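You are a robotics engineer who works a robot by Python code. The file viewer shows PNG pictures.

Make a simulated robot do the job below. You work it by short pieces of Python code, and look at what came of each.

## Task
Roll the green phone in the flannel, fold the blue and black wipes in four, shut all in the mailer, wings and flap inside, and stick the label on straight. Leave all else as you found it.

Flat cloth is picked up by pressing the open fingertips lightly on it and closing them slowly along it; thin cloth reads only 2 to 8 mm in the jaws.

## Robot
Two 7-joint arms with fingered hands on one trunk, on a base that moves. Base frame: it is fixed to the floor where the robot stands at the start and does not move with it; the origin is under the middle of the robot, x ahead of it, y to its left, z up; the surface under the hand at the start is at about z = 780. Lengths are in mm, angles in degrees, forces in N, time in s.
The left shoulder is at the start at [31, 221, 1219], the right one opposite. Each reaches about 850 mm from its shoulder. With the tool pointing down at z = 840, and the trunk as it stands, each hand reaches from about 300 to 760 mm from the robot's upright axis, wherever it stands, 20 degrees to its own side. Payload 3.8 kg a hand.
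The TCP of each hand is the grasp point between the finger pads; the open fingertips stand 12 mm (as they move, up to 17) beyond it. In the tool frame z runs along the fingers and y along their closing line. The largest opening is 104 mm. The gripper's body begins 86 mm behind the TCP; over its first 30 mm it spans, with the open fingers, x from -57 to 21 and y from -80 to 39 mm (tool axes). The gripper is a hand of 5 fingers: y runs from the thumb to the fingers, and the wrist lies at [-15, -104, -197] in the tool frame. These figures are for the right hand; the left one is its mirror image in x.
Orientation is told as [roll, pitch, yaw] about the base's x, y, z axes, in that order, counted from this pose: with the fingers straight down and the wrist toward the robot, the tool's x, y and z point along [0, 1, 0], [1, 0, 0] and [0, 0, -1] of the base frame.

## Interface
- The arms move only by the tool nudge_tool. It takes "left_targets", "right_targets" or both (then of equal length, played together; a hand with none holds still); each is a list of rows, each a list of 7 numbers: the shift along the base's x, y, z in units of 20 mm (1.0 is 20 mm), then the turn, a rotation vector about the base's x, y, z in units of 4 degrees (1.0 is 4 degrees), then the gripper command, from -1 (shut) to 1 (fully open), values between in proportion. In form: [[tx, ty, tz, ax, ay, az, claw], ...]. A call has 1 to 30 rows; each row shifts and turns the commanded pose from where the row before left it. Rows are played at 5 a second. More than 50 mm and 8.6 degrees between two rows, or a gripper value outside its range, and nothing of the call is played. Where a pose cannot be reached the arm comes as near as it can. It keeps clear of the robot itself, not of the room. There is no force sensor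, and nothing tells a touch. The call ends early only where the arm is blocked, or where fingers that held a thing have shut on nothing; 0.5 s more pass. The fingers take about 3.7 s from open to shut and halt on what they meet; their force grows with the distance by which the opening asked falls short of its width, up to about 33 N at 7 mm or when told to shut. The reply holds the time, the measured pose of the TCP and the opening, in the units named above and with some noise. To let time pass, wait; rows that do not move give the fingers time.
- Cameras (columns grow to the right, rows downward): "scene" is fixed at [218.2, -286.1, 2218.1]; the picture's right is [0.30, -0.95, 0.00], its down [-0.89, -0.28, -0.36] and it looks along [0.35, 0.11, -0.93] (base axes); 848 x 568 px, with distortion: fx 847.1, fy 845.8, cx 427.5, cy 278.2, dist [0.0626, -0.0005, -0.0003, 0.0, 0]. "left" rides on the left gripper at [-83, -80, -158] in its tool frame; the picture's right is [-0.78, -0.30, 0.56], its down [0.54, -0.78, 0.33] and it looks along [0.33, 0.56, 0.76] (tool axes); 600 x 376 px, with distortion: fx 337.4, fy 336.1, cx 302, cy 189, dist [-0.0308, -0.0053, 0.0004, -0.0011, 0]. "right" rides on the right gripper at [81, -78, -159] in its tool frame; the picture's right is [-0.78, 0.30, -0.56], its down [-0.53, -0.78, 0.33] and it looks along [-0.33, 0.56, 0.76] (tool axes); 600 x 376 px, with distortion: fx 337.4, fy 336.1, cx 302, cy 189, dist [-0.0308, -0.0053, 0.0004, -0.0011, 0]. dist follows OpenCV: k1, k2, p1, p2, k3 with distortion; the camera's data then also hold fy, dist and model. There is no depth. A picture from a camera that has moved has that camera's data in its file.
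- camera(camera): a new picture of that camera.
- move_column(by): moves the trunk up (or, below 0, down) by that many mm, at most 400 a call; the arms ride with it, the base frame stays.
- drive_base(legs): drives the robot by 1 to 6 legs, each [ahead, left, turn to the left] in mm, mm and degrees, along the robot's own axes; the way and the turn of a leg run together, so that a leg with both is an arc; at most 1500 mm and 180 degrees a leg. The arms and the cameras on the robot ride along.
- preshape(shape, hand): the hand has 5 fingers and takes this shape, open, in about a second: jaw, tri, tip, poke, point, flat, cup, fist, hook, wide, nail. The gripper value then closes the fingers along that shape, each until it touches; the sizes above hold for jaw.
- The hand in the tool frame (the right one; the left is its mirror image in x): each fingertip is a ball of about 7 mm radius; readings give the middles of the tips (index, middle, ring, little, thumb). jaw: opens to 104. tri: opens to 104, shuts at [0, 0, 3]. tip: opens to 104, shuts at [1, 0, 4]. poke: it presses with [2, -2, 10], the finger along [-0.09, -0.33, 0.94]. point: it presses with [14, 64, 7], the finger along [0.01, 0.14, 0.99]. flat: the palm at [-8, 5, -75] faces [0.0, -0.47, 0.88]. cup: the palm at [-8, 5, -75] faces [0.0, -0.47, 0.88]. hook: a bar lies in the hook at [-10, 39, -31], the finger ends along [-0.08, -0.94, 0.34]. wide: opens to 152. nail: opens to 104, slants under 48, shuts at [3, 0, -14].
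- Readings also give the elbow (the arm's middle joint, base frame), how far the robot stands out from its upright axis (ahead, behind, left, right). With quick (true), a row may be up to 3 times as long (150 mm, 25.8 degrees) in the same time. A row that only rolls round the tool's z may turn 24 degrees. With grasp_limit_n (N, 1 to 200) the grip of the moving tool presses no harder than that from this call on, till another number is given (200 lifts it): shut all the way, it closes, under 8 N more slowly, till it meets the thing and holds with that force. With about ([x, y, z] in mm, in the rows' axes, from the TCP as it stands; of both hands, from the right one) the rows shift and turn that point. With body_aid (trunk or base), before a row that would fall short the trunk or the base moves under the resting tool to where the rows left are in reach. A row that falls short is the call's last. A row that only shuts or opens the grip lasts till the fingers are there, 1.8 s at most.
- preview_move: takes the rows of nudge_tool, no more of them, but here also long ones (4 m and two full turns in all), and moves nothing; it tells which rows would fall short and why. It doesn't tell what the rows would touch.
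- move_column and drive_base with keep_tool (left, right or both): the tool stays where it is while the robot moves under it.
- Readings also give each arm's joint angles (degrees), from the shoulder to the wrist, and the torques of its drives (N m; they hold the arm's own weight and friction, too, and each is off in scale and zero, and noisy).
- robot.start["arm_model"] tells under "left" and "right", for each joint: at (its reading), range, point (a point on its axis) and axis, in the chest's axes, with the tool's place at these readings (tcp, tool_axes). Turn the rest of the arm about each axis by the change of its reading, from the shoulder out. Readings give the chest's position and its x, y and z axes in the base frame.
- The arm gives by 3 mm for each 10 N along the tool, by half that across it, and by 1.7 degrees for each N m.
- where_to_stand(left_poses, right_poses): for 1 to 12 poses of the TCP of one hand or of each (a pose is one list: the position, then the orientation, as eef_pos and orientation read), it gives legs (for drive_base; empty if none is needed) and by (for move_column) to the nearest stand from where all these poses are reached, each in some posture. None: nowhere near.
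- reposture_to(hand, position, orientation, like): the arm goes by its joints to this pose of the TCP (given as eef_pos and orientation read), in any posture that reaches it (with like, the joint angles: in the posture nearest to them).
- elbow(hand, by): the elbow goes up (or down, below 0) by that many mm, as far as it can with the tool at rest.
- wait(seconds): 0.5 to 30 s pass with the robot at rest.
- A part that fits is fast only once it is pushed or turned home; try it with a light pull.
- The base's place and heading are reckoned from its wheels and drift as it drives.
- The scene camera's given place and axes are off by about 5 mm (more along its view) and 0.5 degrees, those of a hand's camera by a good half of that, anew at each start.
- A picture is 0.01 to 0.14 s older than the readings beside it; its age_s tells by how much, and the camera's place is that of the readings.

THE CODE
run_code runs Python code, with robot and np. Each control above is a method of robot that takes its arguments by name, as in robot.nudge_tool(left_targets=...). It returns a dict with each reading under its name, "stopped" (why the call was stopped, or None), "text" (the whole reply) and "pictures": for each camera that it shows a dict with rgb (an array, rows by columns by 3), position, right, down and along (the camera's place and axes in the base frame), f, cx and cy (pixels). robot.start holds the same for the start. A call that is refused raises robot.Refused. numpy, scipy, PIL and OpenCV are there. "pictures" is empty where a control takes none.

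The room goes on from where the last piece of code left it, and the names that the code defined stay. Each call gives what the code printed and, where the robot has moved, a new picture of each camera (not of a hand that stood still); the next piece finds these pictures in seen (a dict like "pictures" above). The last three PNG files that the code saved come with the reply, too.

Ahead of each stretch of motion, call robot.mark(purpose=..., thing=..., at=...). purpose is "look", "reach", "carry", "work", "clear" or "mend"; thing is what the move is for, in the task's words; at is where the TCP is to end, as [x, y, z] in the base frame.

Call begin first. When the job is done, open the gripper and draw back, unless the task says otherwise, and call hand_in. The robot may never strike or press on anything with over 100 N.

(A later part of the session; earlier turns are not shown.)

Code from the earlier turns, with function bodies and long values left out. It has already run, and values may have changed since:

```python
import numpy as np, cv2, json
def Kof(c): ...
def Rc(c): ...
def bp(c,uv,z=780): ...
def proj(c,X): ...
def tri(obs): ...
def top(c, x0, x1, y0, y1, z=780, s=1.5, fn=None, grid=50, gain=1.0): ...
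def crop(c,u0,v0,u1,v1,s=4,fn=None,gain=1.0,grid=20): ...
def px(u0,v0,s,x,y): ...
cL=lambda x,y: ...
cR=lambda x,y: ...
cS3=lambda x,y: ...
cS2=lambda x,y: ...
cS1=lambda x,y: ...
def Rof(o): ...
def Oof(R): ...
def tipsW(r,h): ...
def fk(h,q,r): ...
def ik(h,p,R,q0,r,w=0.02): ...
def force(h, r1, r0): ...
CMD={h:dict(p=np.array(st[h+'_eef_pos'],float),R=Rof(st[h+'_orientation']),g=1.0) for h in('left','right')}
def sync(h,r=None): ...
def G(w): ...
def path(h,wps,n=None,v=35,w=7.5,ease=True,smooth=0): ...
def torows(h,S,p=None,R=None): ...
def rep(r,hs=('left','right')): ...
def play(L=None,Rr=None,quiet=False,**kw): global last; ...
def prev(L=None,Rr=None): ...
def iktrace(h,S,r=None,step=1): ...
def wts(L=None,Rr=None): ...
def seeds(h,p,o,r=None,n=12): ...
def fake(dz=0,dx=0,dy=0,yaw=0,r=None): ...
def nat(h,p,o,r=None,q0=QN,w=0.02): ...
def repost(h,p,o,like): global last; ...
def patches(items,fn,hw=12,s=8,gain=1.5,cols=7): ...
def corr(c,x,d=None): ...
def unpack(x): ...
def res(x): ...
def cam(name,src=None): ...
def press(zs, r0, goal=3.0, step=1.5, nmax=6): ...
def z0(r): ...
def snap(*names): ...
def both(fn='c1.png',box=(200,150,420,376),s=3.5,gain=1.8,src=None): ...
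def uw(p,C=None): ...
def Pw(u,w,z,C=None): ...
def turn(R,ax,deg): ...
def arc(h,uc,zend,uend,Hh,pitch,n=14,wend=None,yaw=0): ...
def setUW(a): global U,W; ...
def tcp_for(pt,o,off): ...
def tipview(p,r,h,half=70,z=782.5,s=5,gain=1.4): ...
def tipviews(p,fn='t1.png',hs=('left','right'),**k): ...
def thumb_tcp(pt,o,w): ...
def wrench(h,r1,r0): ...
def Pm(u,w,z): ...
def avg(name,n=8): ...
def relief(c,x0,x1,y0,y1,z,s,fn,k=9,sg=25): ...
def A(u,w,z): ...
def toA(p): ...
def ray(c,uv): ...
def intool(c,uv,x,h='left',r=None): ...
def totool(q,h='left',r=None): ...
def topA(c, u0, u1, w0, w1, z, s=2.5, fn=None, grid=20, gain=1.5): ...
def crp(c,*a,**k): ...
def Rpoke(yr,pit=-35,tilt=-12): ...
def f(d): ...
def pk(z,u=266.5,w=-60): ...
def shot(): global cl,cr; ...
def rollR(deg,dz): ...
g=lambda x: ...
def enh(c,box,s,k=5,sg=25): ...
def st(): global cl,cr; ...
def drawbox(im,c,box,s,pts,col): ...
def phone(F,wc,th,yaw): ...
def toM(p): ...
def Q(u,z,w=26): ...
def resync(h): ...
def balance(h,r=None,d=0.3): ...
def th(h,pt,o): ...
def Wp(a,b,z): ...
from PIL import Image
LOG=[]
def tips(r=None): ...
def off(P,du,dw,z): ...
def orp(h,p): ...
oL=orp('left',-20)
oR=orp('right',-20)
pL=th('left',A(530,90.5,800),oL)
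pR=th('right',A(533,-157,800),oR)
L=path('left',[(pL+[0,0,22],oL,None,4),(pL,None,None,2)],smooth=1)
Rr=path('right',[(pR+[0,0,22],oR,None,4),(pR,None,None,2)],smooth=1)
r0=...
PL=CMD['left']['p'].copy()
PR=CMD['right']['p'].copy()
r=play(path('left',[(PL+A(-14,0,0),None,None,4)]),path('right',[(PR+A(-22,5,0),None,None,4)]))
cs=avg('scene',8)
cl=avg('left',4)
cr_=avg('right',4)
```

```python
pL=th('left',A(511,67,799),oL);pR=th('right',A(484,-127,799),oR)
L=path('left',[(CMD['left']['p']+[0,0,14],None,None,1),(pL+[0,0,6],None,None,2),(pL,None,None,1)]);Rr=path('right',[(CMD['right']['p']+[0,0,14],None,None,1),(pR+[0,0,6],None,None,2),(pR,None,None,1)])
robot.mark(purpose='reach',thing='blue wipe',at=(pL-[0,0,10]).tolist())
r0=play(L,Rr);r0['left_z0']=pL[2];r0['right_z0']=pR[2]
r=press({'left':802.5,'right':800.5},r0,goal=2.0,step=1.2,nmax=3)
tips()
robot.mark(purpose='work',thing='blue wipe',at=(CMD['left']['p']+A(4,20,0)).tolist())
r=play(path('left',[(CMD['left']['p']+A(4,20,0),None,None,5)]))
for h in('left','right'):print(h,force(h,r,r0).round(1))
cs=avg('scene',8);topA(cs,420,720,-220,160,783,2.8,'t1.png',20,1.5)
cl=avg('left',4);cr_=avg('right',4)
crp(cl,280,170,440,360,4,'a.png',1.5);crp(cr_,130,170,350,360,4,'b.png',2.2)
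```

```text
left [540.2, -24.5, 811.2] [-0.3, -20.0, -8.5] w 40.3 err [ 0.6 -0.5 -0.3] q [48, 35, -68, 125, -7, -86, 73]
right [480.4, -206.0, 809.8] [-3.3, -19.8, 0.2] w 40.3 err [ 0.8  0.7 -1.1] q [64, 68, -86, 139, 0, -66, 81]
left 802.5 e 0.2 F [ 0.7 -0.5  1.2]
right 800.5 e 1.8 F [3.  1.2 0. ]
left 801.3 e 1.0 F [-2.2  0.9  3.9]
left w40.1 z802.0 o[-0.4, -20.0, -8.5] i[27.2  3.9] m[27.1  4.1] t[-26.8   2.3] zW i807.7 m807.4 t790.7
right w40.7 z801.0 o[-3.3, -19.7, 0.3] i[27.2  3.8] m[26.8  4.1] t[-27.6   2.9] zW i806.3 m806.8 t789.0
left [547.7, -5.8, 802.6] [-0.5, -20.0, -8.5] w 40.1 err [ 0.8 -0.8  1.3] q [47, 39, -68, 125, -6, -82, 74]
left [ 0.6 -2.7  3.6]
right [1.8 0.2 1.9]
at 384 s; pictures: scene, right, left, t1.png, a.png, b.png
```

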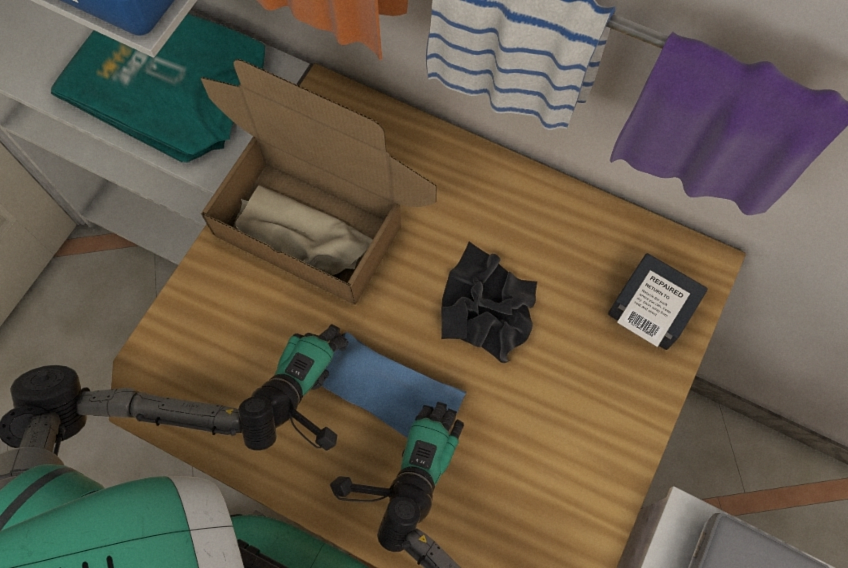

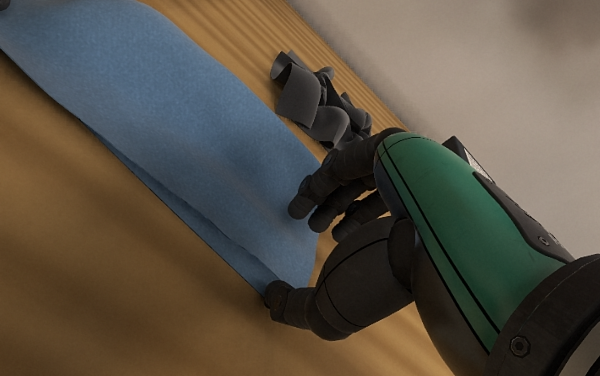

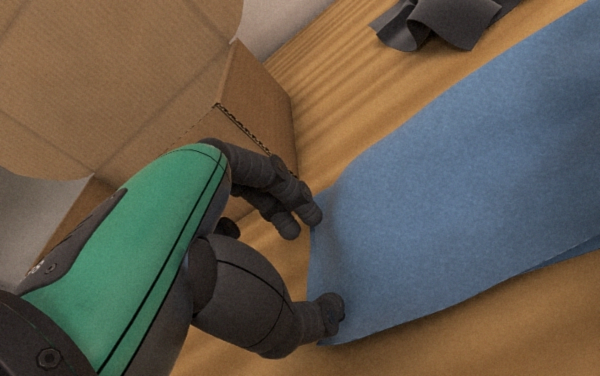

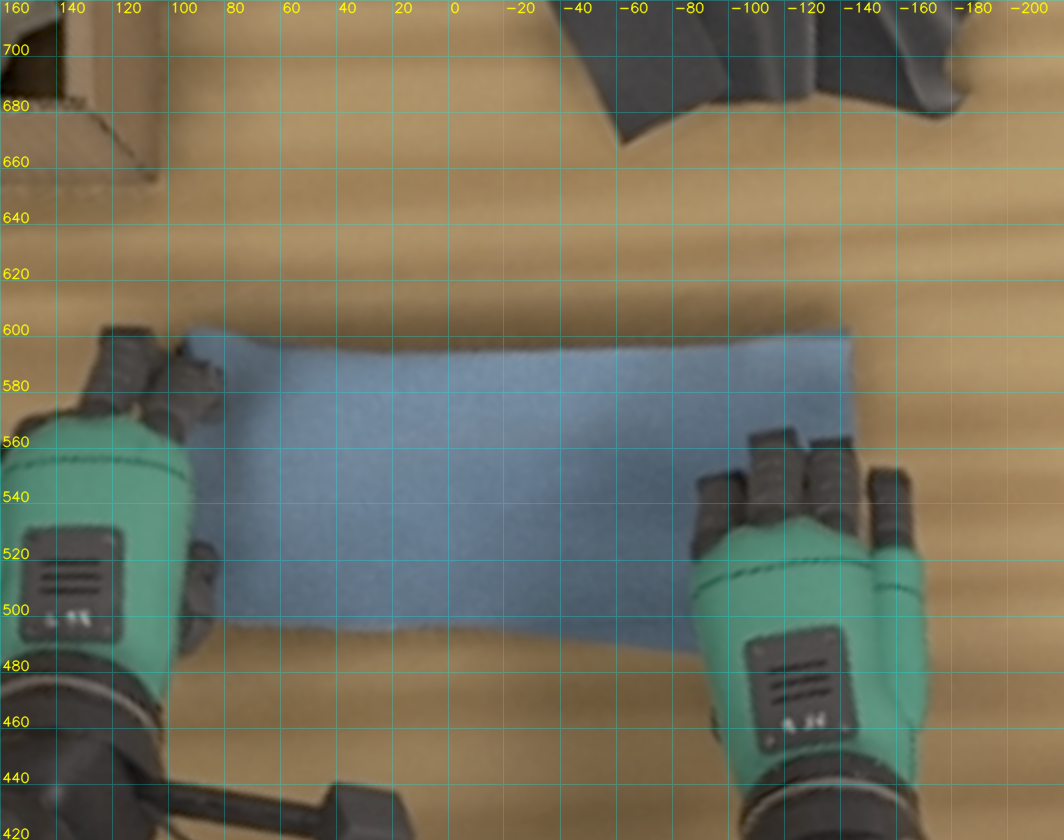

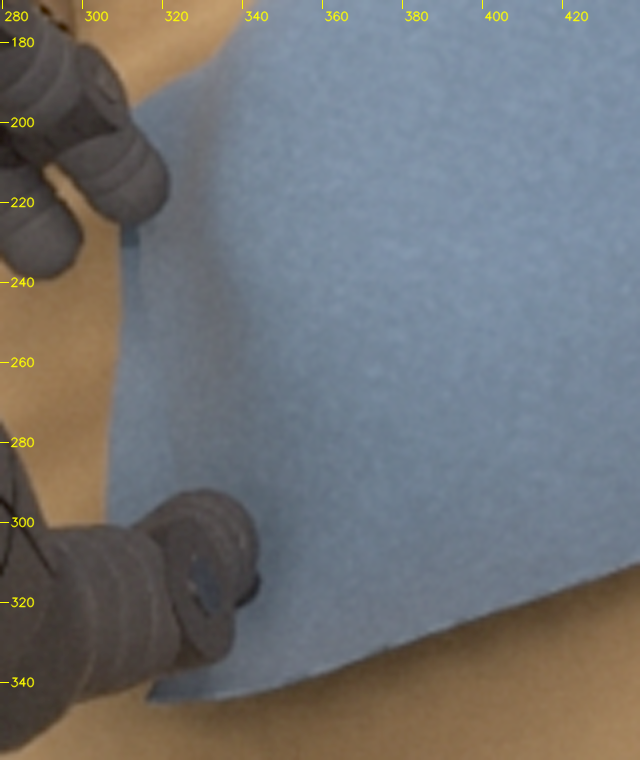

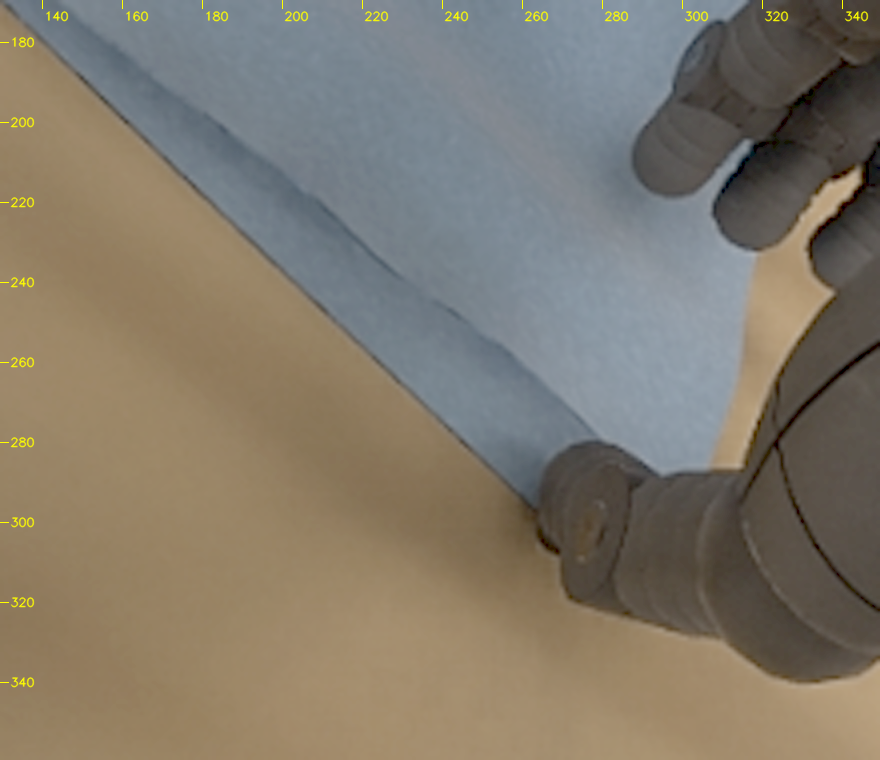

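```python
o2=[0,0,-9.7-92]
L=path('left',[(CMD['left']['p']+[0,0,22],None,None,1),(A(545,50,850),[0,-8,-45],G(60),5),(A(555,-21,832),o2,G(80),8)],smooth=1)
Rr=path('right',[(CMD['right']['p']+[0,0,22],None,None,1),(A(530,-190,860),[0,-8,0],None,4),(A(560,-250,880),[0,0,0],None,4)],smooth=1)
r=prev(L,Rr)
if 'every row' in r['text']:
    robot.mark(purpose='reach',thing='blue wipe',at=A(555,-21,791).tolist())
    r0=play(L,Rr)
    cs=avg('scene',8);topA(cs,420,720,-220,160,783,2.8,'t1.png',20,1.5)
    cl=avg('left',4);cr_=avg('right',4)
    topA(cl,420,720,-220,160,783,2.8,'t2.png',20,1.5);topA(cr_,420,720,-220,160,783,2.8,'t3.png',20,1.5)
```

```text
every row is in reach
left fingertips at the last pose, as now bent (base frame): [[529.0, -139.0, 828.0], [547.0, -143.0, 828.0], [570.0, -113.0, 888.0], [582.0, -114.0, 894.0], [549.0, -87.0, 829.0]]
right fingertips at the last pose, as now bent (base frame): [[537.0, -335.0, 875.0], [537.0, -352.0, 875.0], [537.0, -369.0, 879.0], [539.0, -384.0, 891.0], [482.0, -341.0, 876.0]]
left [543.5, -115.4, 832.1] [-0.2, -0.1, -101.8] w 81.2 err [-0.  -1.2  0.1] q [74, 23, -67, 85, 87, -69, -40]
right [510.3, -340.7, 878.8] [-0.1, -0.2, 0.1] w 41.3 err [ 0.4  0.1 -1.2] q [79, 80, -72, 122, 62, -58, 39]
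at 387 s; pictures: scene, right, left, t1.png, t2.png, t3.png
```

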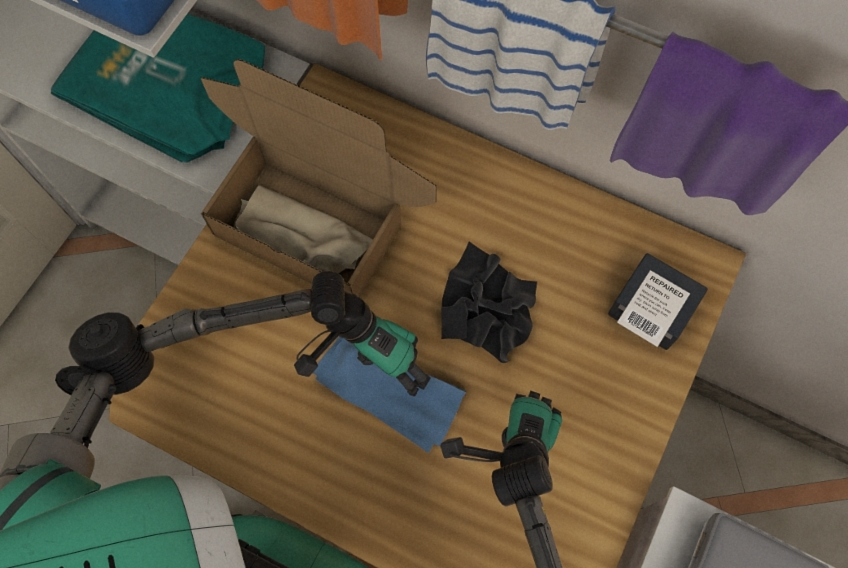

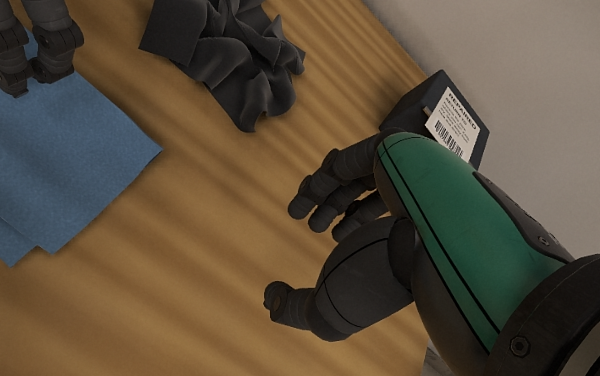

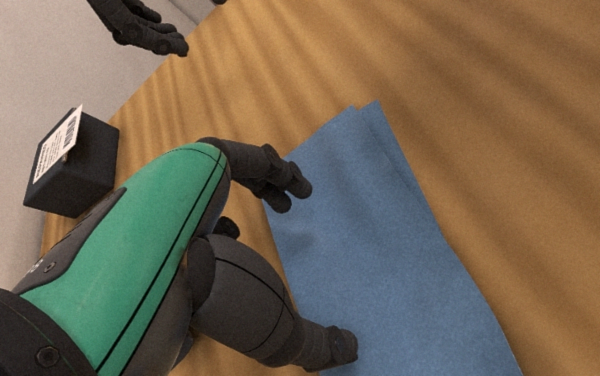

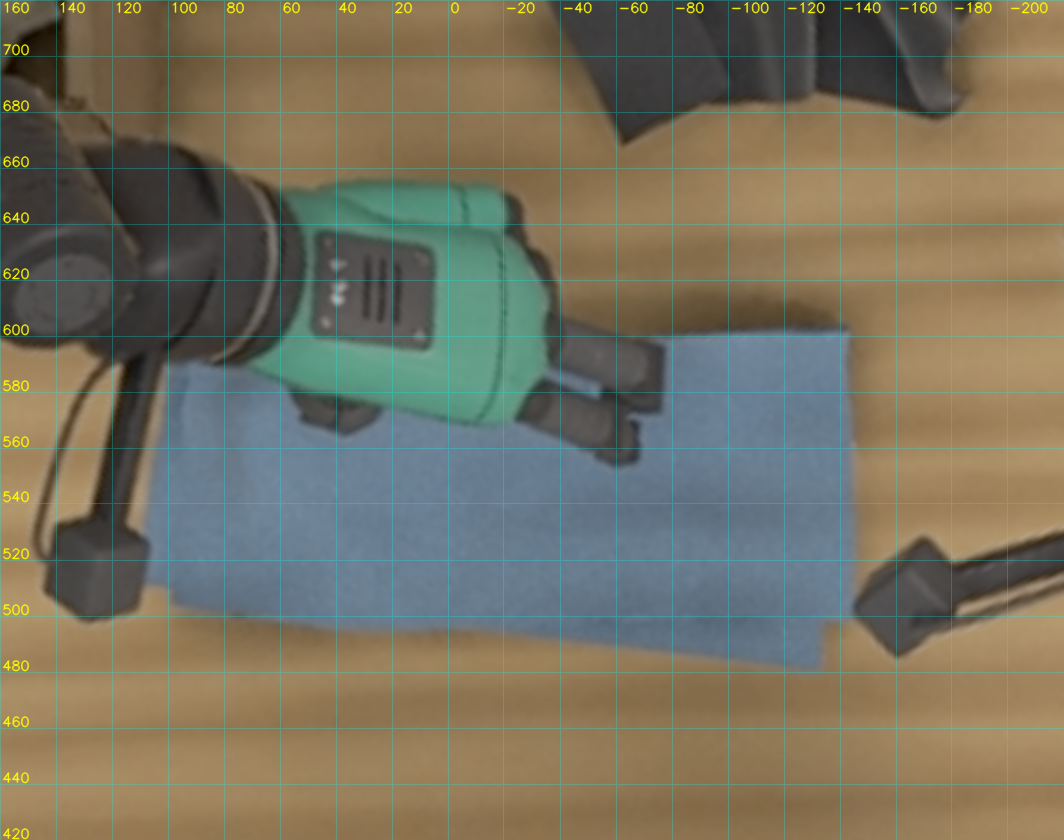

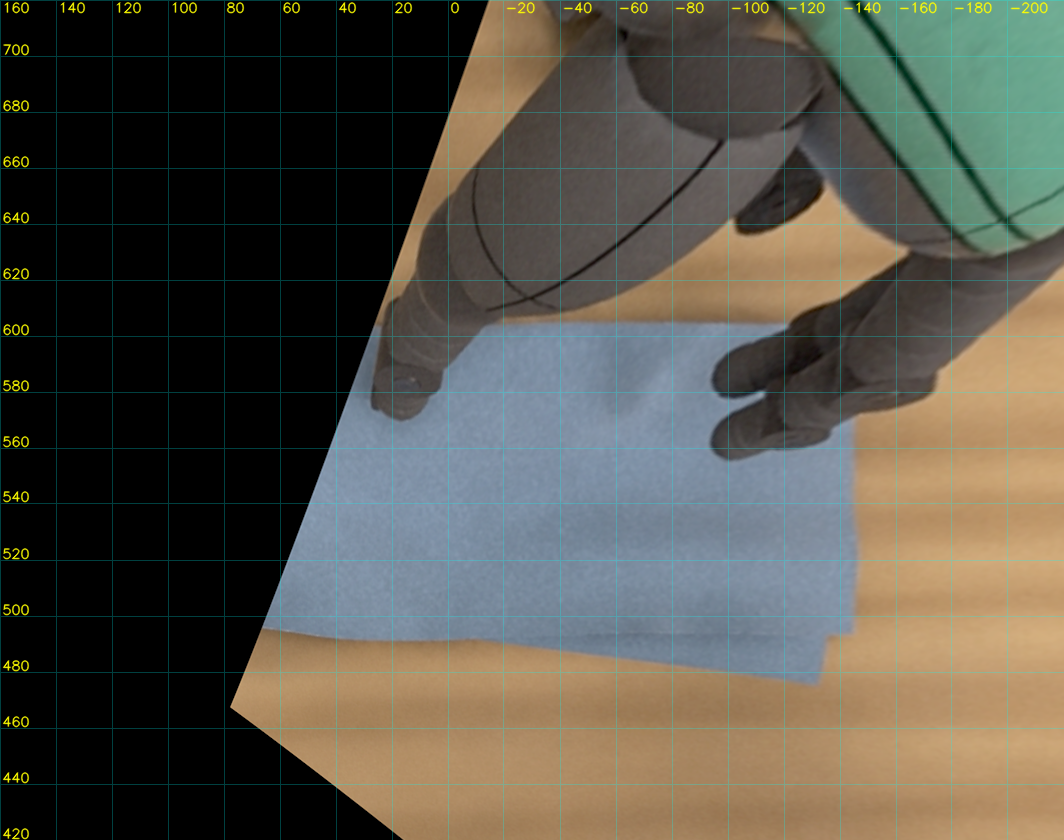

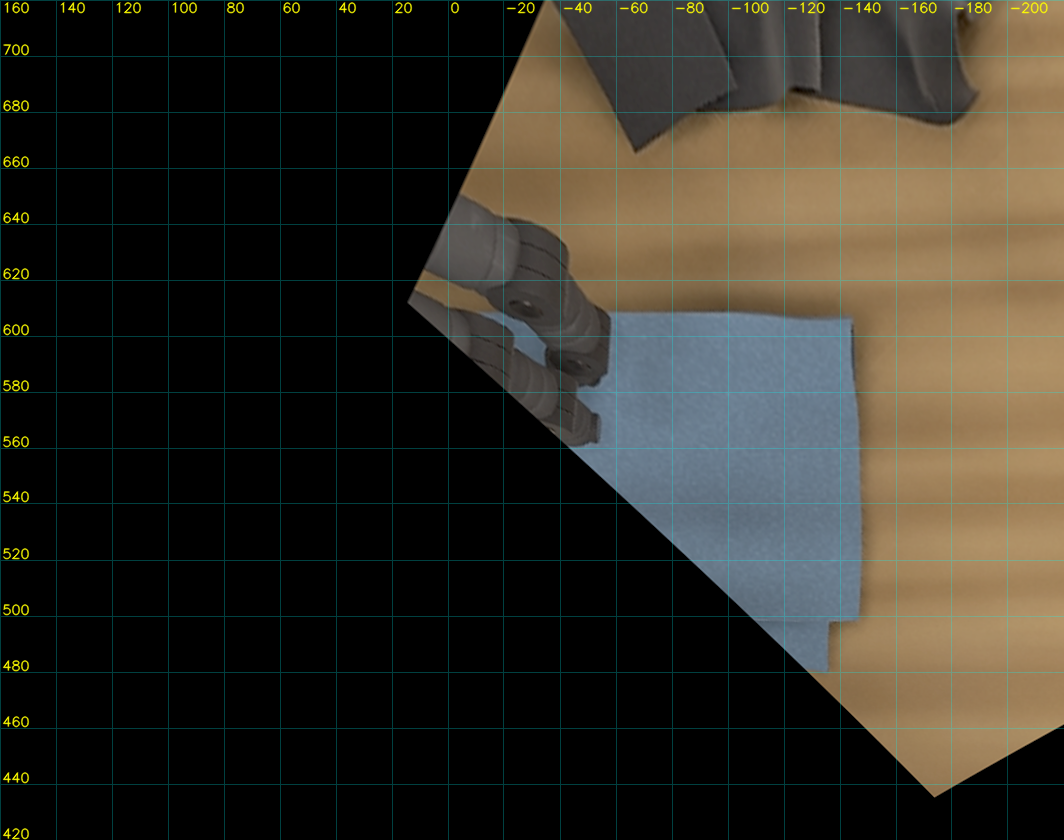

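```python
p=A(553,-20.5,801)
r0=play(path('left',[(p+[0,0,8],[0,0,-102.2],None,2),(p,None,None,1)]));r0['left_z0']=801
r=press({'left':794},r0,goal=5,step=1.5,nmax=5);tips()
print(force('left',r,r0))
cs=avg('scene',6);topA(cs,420,720,-220,160,783,2.8,'t1.png',20,1.5)
```

```text
left [541.7, -114.5, 800.6] [-0.2, -0.1, -102.2] w 81.2 err [ 0.1 -1.1 -0.4] q [72, 23, -70, 84, 87, -66, -42]
left 794 e -0.2 F [-0.8  1.5  0.7]
left 792.5 e -0.1 F [-0.8  2.1  1. ]
left 791.0 e -0.3 F [-0.6  1.9  1.2]
left 789.5 e 0.8 F [-0.6  1.7  3. ]
left 788.0 e 2.0 F [-1.1  3.2  6.8]
left w81.0 z789.6 o[-0.2, -0.3, -102.3] i[47.7  4.9] m[47.2  3.8] t[-48.2   2.7] zW i785.0 m786.0 t786.6
right w41.3 z879.2 o[-0.1, -0.2, 0.1] i[27.2  3.8] m[26.8  4.1] t[-27.6   2.9] zW i875.5 m875.2 t876.2
[-1.13656743  3.24427602  6.84938491]
at 391 s; pictures: scene, left, t1.png
```

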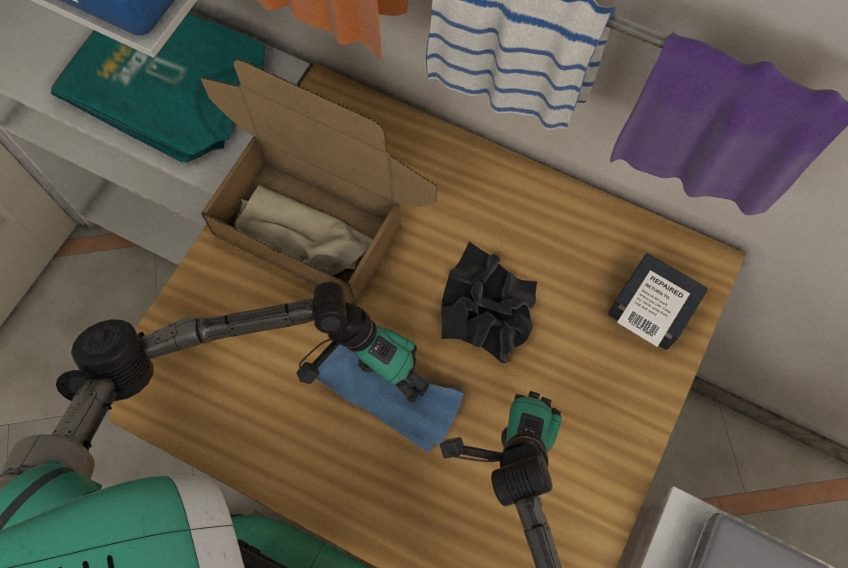

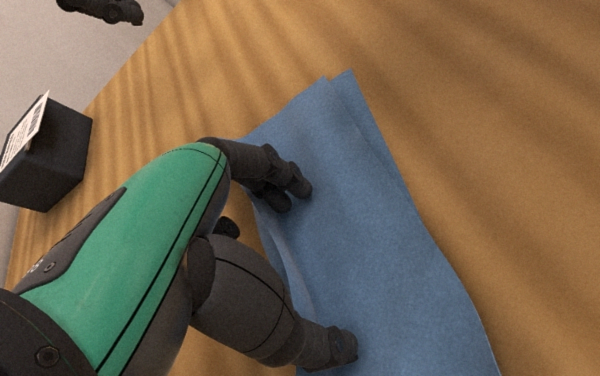

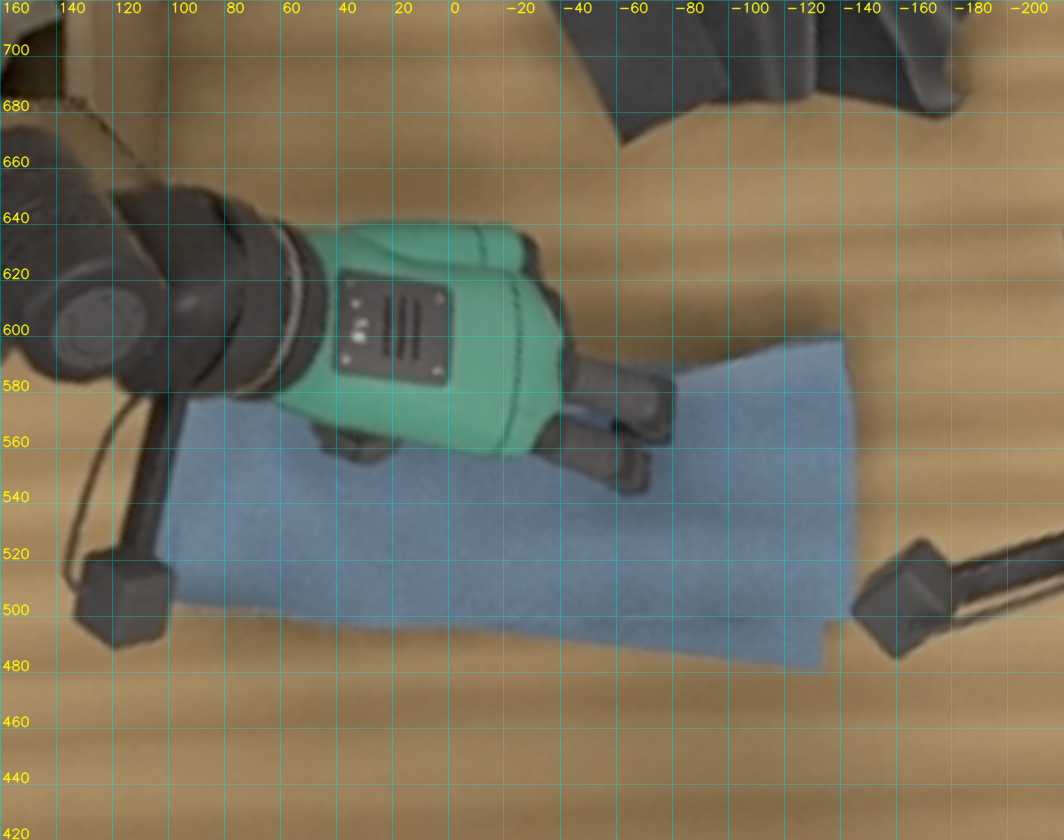

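```python
cl=avg('left',4);cr_=avg('right',4)
crp(cl,200,60,520,376,3,'a.png',1.5);crp(cr_,0,0,220,280,3.5,'b.png',1.8)
```

```text
at 391 s; pictures: a.png, b.png
```

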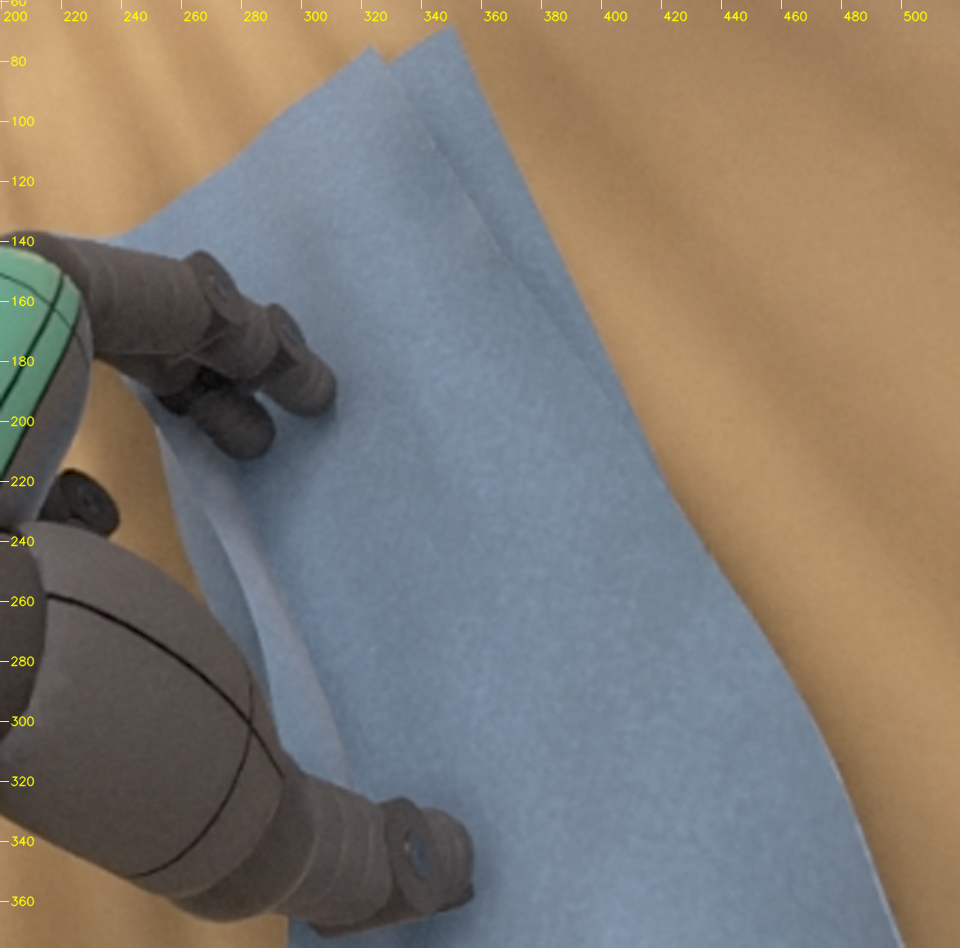

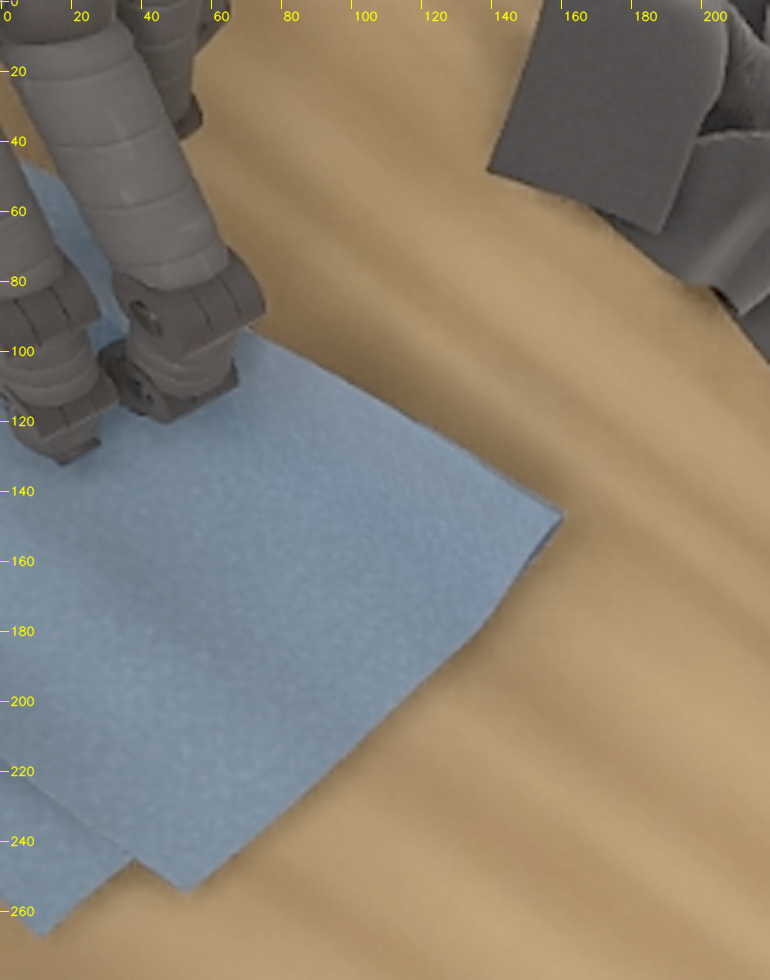

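```python
robot.mark(purpose='work',thing='blue wipe',at=CMD['left']['p'].tolist())
r=play(path('left',[(None,None,G(48),8),(None,None,None,1)]));LOG.append(r)
print(force('left',r,r0).round(1));tips()
cs=avg('scene',6);topA(cs,420,720,-220,160,783,2.8,'t1.png',20,1.5)
cl=avg('left',4);crp(cl,200,60,520,376,3,'a.png',1.5)
```

```text
left [541.8, -114.9, 789.4] [-0.1, -0.3, -102.2] w 31.1 err [ 0.2 -1.5  1.4] q [71, 22, -70, 83, 87, -65, -43]
[-0.4  0.1  4.7]
left w31.1 z789.4 o[-0.1, -0.3, -102.2] i[22.2  3.4] m[21.5  2.8] t[-18.4   2.5] zW i786.1 m786.7 t786.8
right w41.3 z879.1 o[-0.1, -0.2, 0.1] i[27.2  3.8] m[26.8  4.1] t[-27.6   2.9] zW i875.4 m875.1 t876.1
at 395 s; pictures: scene, left, t1.png, a.png
```

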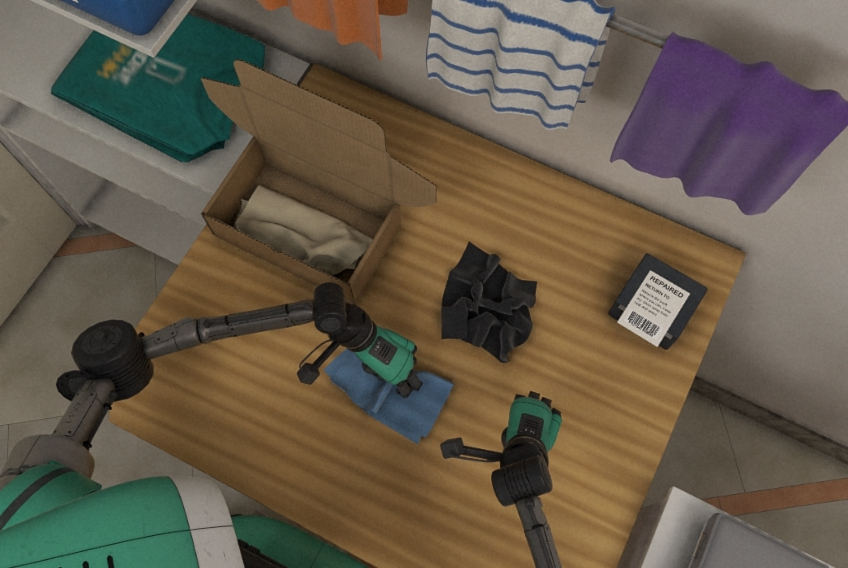

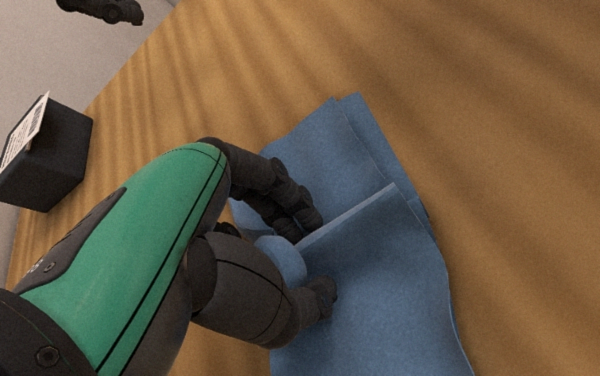

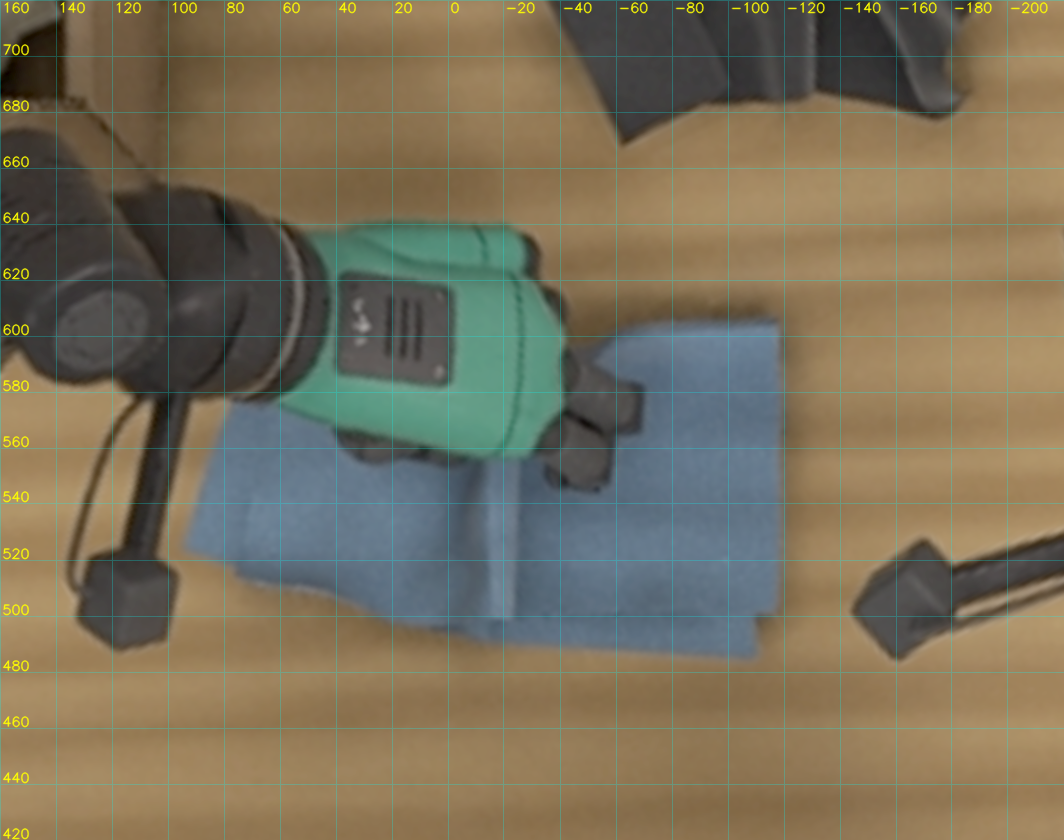

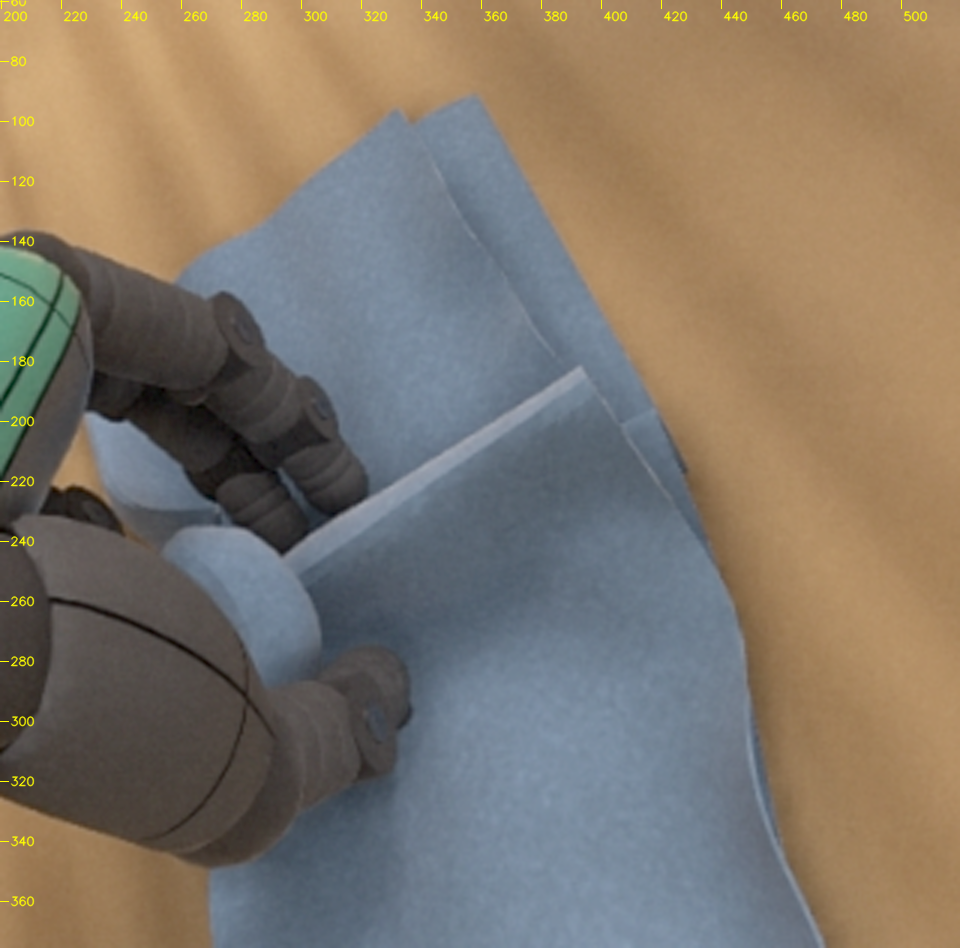

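```python
cl=avg('left',10);cs=avg('scene',12)
crp(cl,370,160,470,300,7,'a.png',1.8)
topA(cs,470,620,-90,70,783,6,'t1.png',20,2.0)
for uv in[(394,182),(419,196),(428,217),(408,201),(447,275)]:
    print(uv,[toA(bp(cl,uv,z)).tolist() for z in(783,795,805,815)])
```

```text
(394, 182) [[492.6, -37.2, 783.0], [491.4, -30.5, 795.0], [490.4, -24.9, 805.0], [489.4, -19.3, 815.0]]
(419, 196) [[485.8, -22.0, 783.0], [485.1, -16.4, 795.0], [484.5, -11.7, 805.0], [483.9, -7.1, 815.0]]
(428, 217) [[487.9, -9.8, 783.0], [487.0, -5.1, 795.0], [486.3, -1.1, 805.0], [485.6, 2.8, 815.0]]
(408, 201) [[491.9, -23.0, 783.0], [490.7, -17.4, 795.0], [489.7, -12.6, 805.0], [488.8, -7.9, 815.0]]
(447, 275) [[495.2, 18.8, 783.0], [493.8, 21.4, 795.0], [492.6, 23.7, 805.0], [491.4, 25.9, 815.0]]
at 395 s; pictures: a.png, t1.png
```

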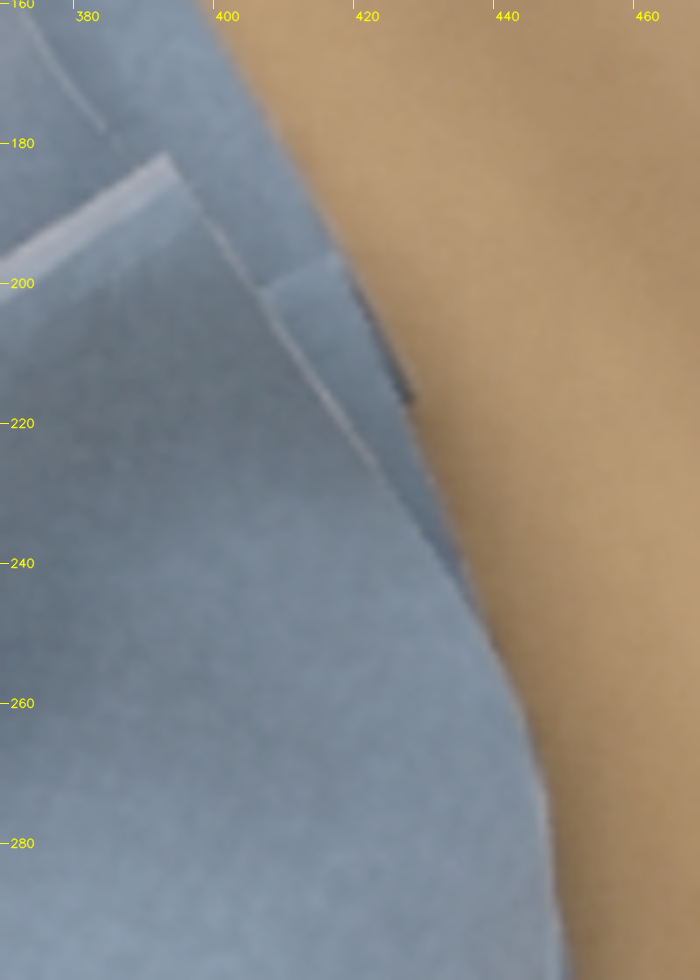

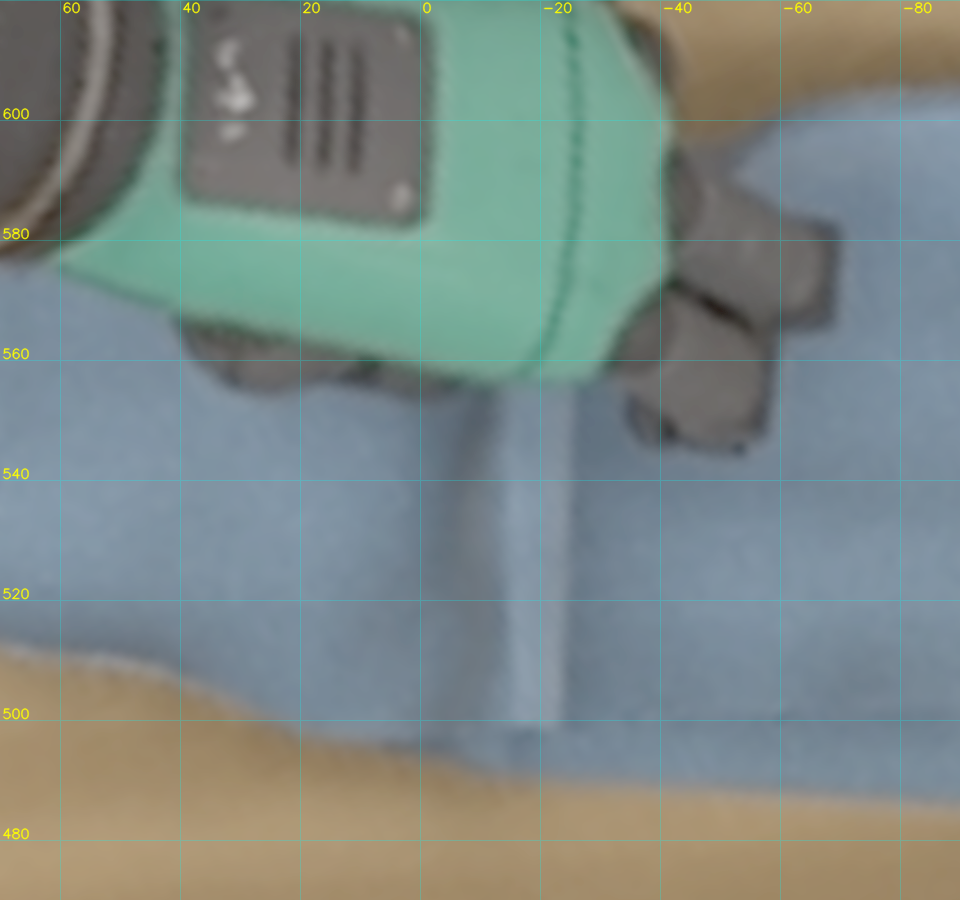

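```python
CMD['left']['g']=G(31)
r=play(path('left',[([*CMD['left']['p'][:2],787.5],None,G(27),1),(None,None,G(8),5),(None,None,-1,2),(None,None,None,1)]),grasp_limit_n=16);LOG.append(r)
print(force('left',r,r0).round(1));tips()
cs=avg('scene',6);topA(cs,420,720,-220,160,783,2.8,'t1.png',20,1.5)
cl=avg('left',4);crp(cl,200,60,520,376,3,'a.png',1.5)
```

```text
left [541.8, -113.9, 789.2] [-0.1, -0.2, -102.2] w 9.3 err [ 0.2 -0.5  1.7] q [71, 22, -70, 83, 87, -65, -43]
[0.2 1.1 6.5]
left w9.3 z789.2 o[-0.1, -0.2, -102.2] i[9.6 3. ] m[10.2  3.3] t[-4.2  0.4] zW i786.2 m785.9 t788.8
right w41.3 z879.1 o[-0.1, -0.2, 0.1] i[27.2  3.8] m[26.8  4.1] t[-27.6   2.9] zW i875.4 m875.1 t876.1
at 397 s; pictures: scene, left, t1.png, a.png
```

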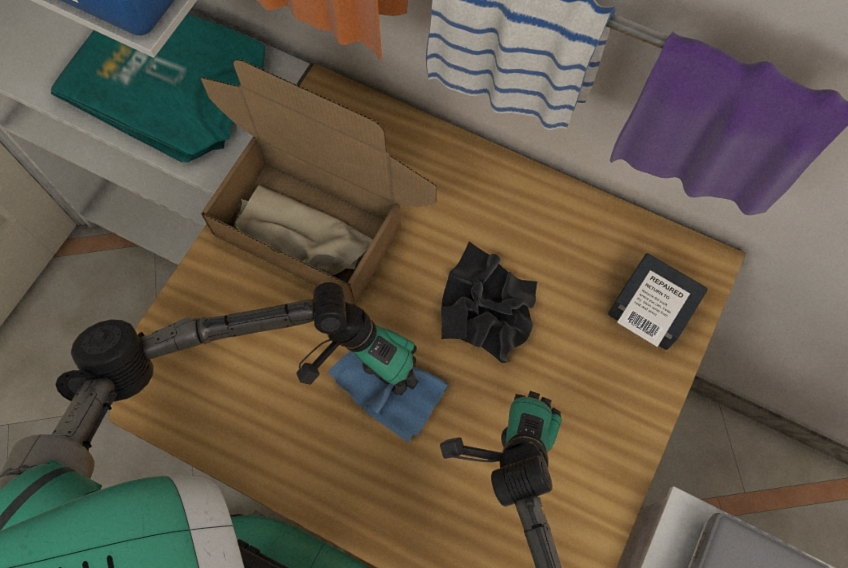

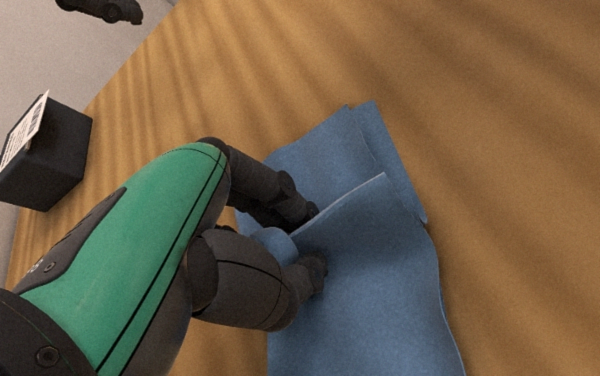

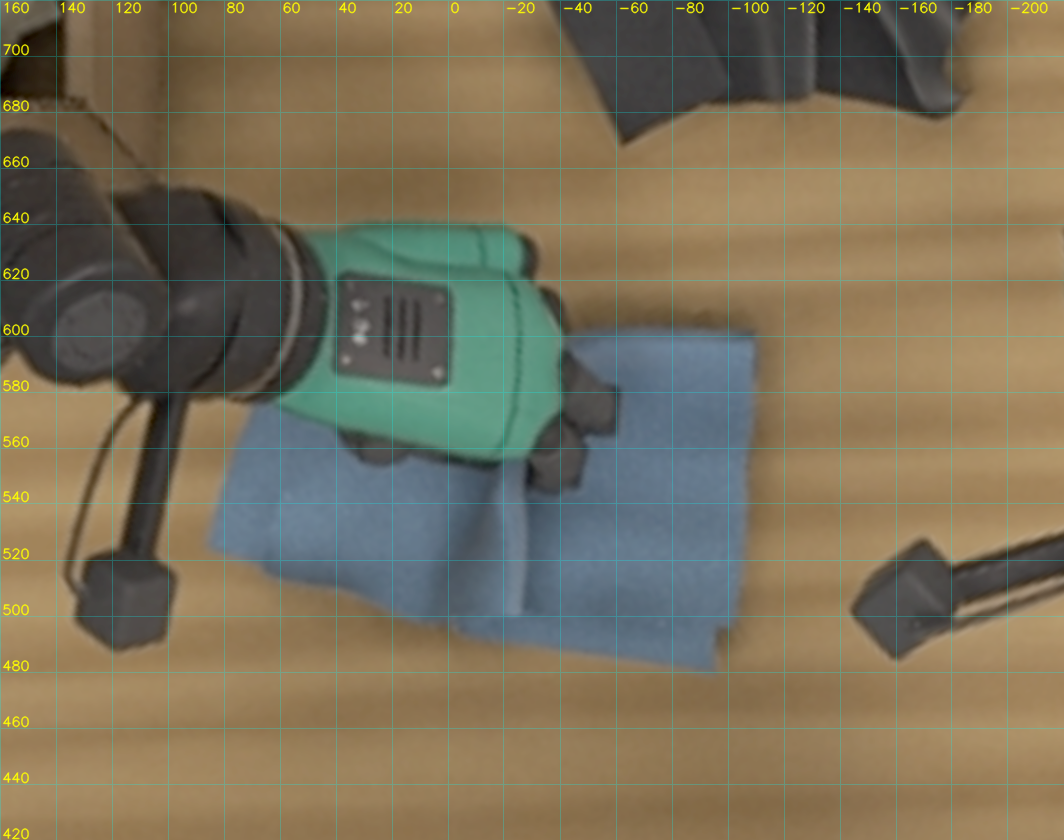

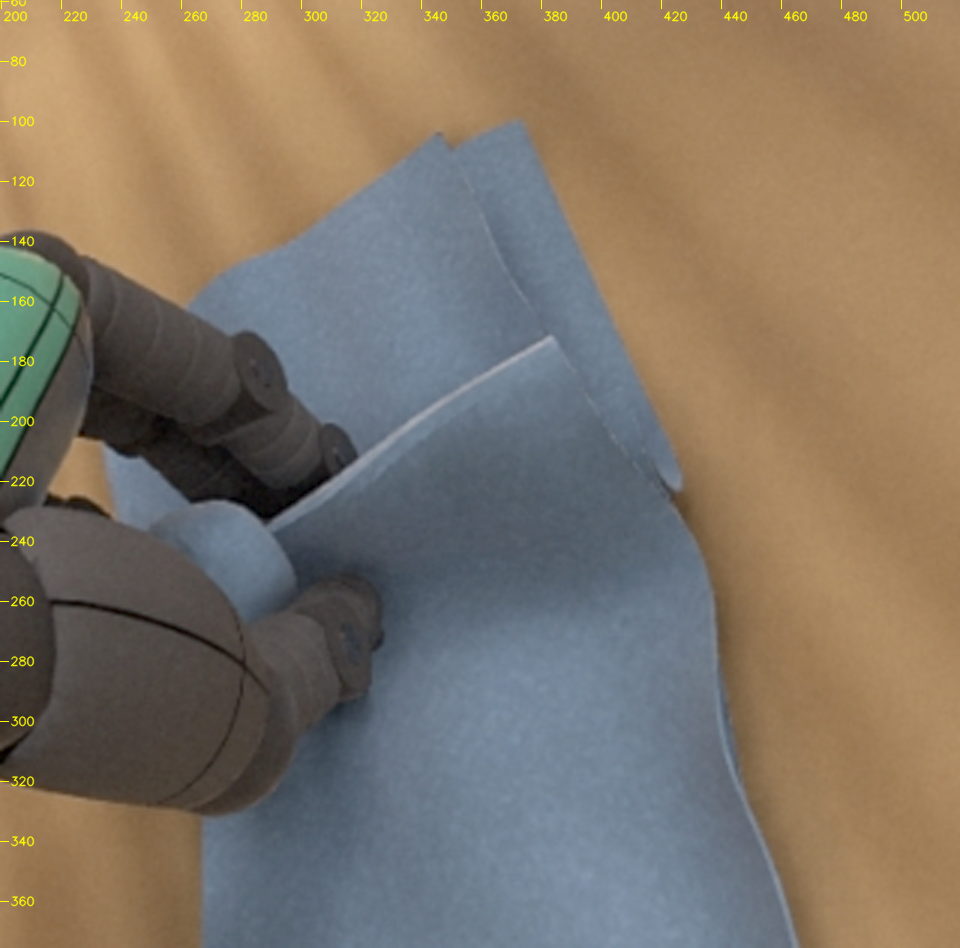

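```python
P=CMD['left']['p'].copy()
robot.mark(purpose='work',thing='blue wipe',at=[*P[:2],905])
r=play(path('left',[([*P[:2],796],None,None,2),([*P[:2],850],None,None,5)]));LOG.append(r);tips()
cs=avg('scene',6);topA(cs,420,720,-220,160,783,2.8,'t1.png',20,1.5)
cl=avg('left',4);crp(cl,200,60,520,376,3,'a.png',1.5)
cr_=avg('right',4);crp(cr_,0,0,220,280,3.5,'b.png',1.8)
```

```text
left [542.4, -113.7, 849.3] [0.0, 0.0, -102.1] w 6.7 err [ 0.8 -0.3 -0.7] q [75, 23, -67, 86, 88, -71, -39]
left w6.7 z849.3 o[0.0, 0.0, -102.1] i[9.2 4. ] m[9.1 2.4] t[-4.7  0.4] zW i845.3 m846.9 t848.9
right w41.3 z879.0 o[-0.1, -0.2, 0.1] i[27.2  3.8] m[26.8  4.1] t[-27.6   2.9] zW i875.3 m875.0 t876.0
at 399 s; pictures: scene, left, t1.png, a.png, b.png
```

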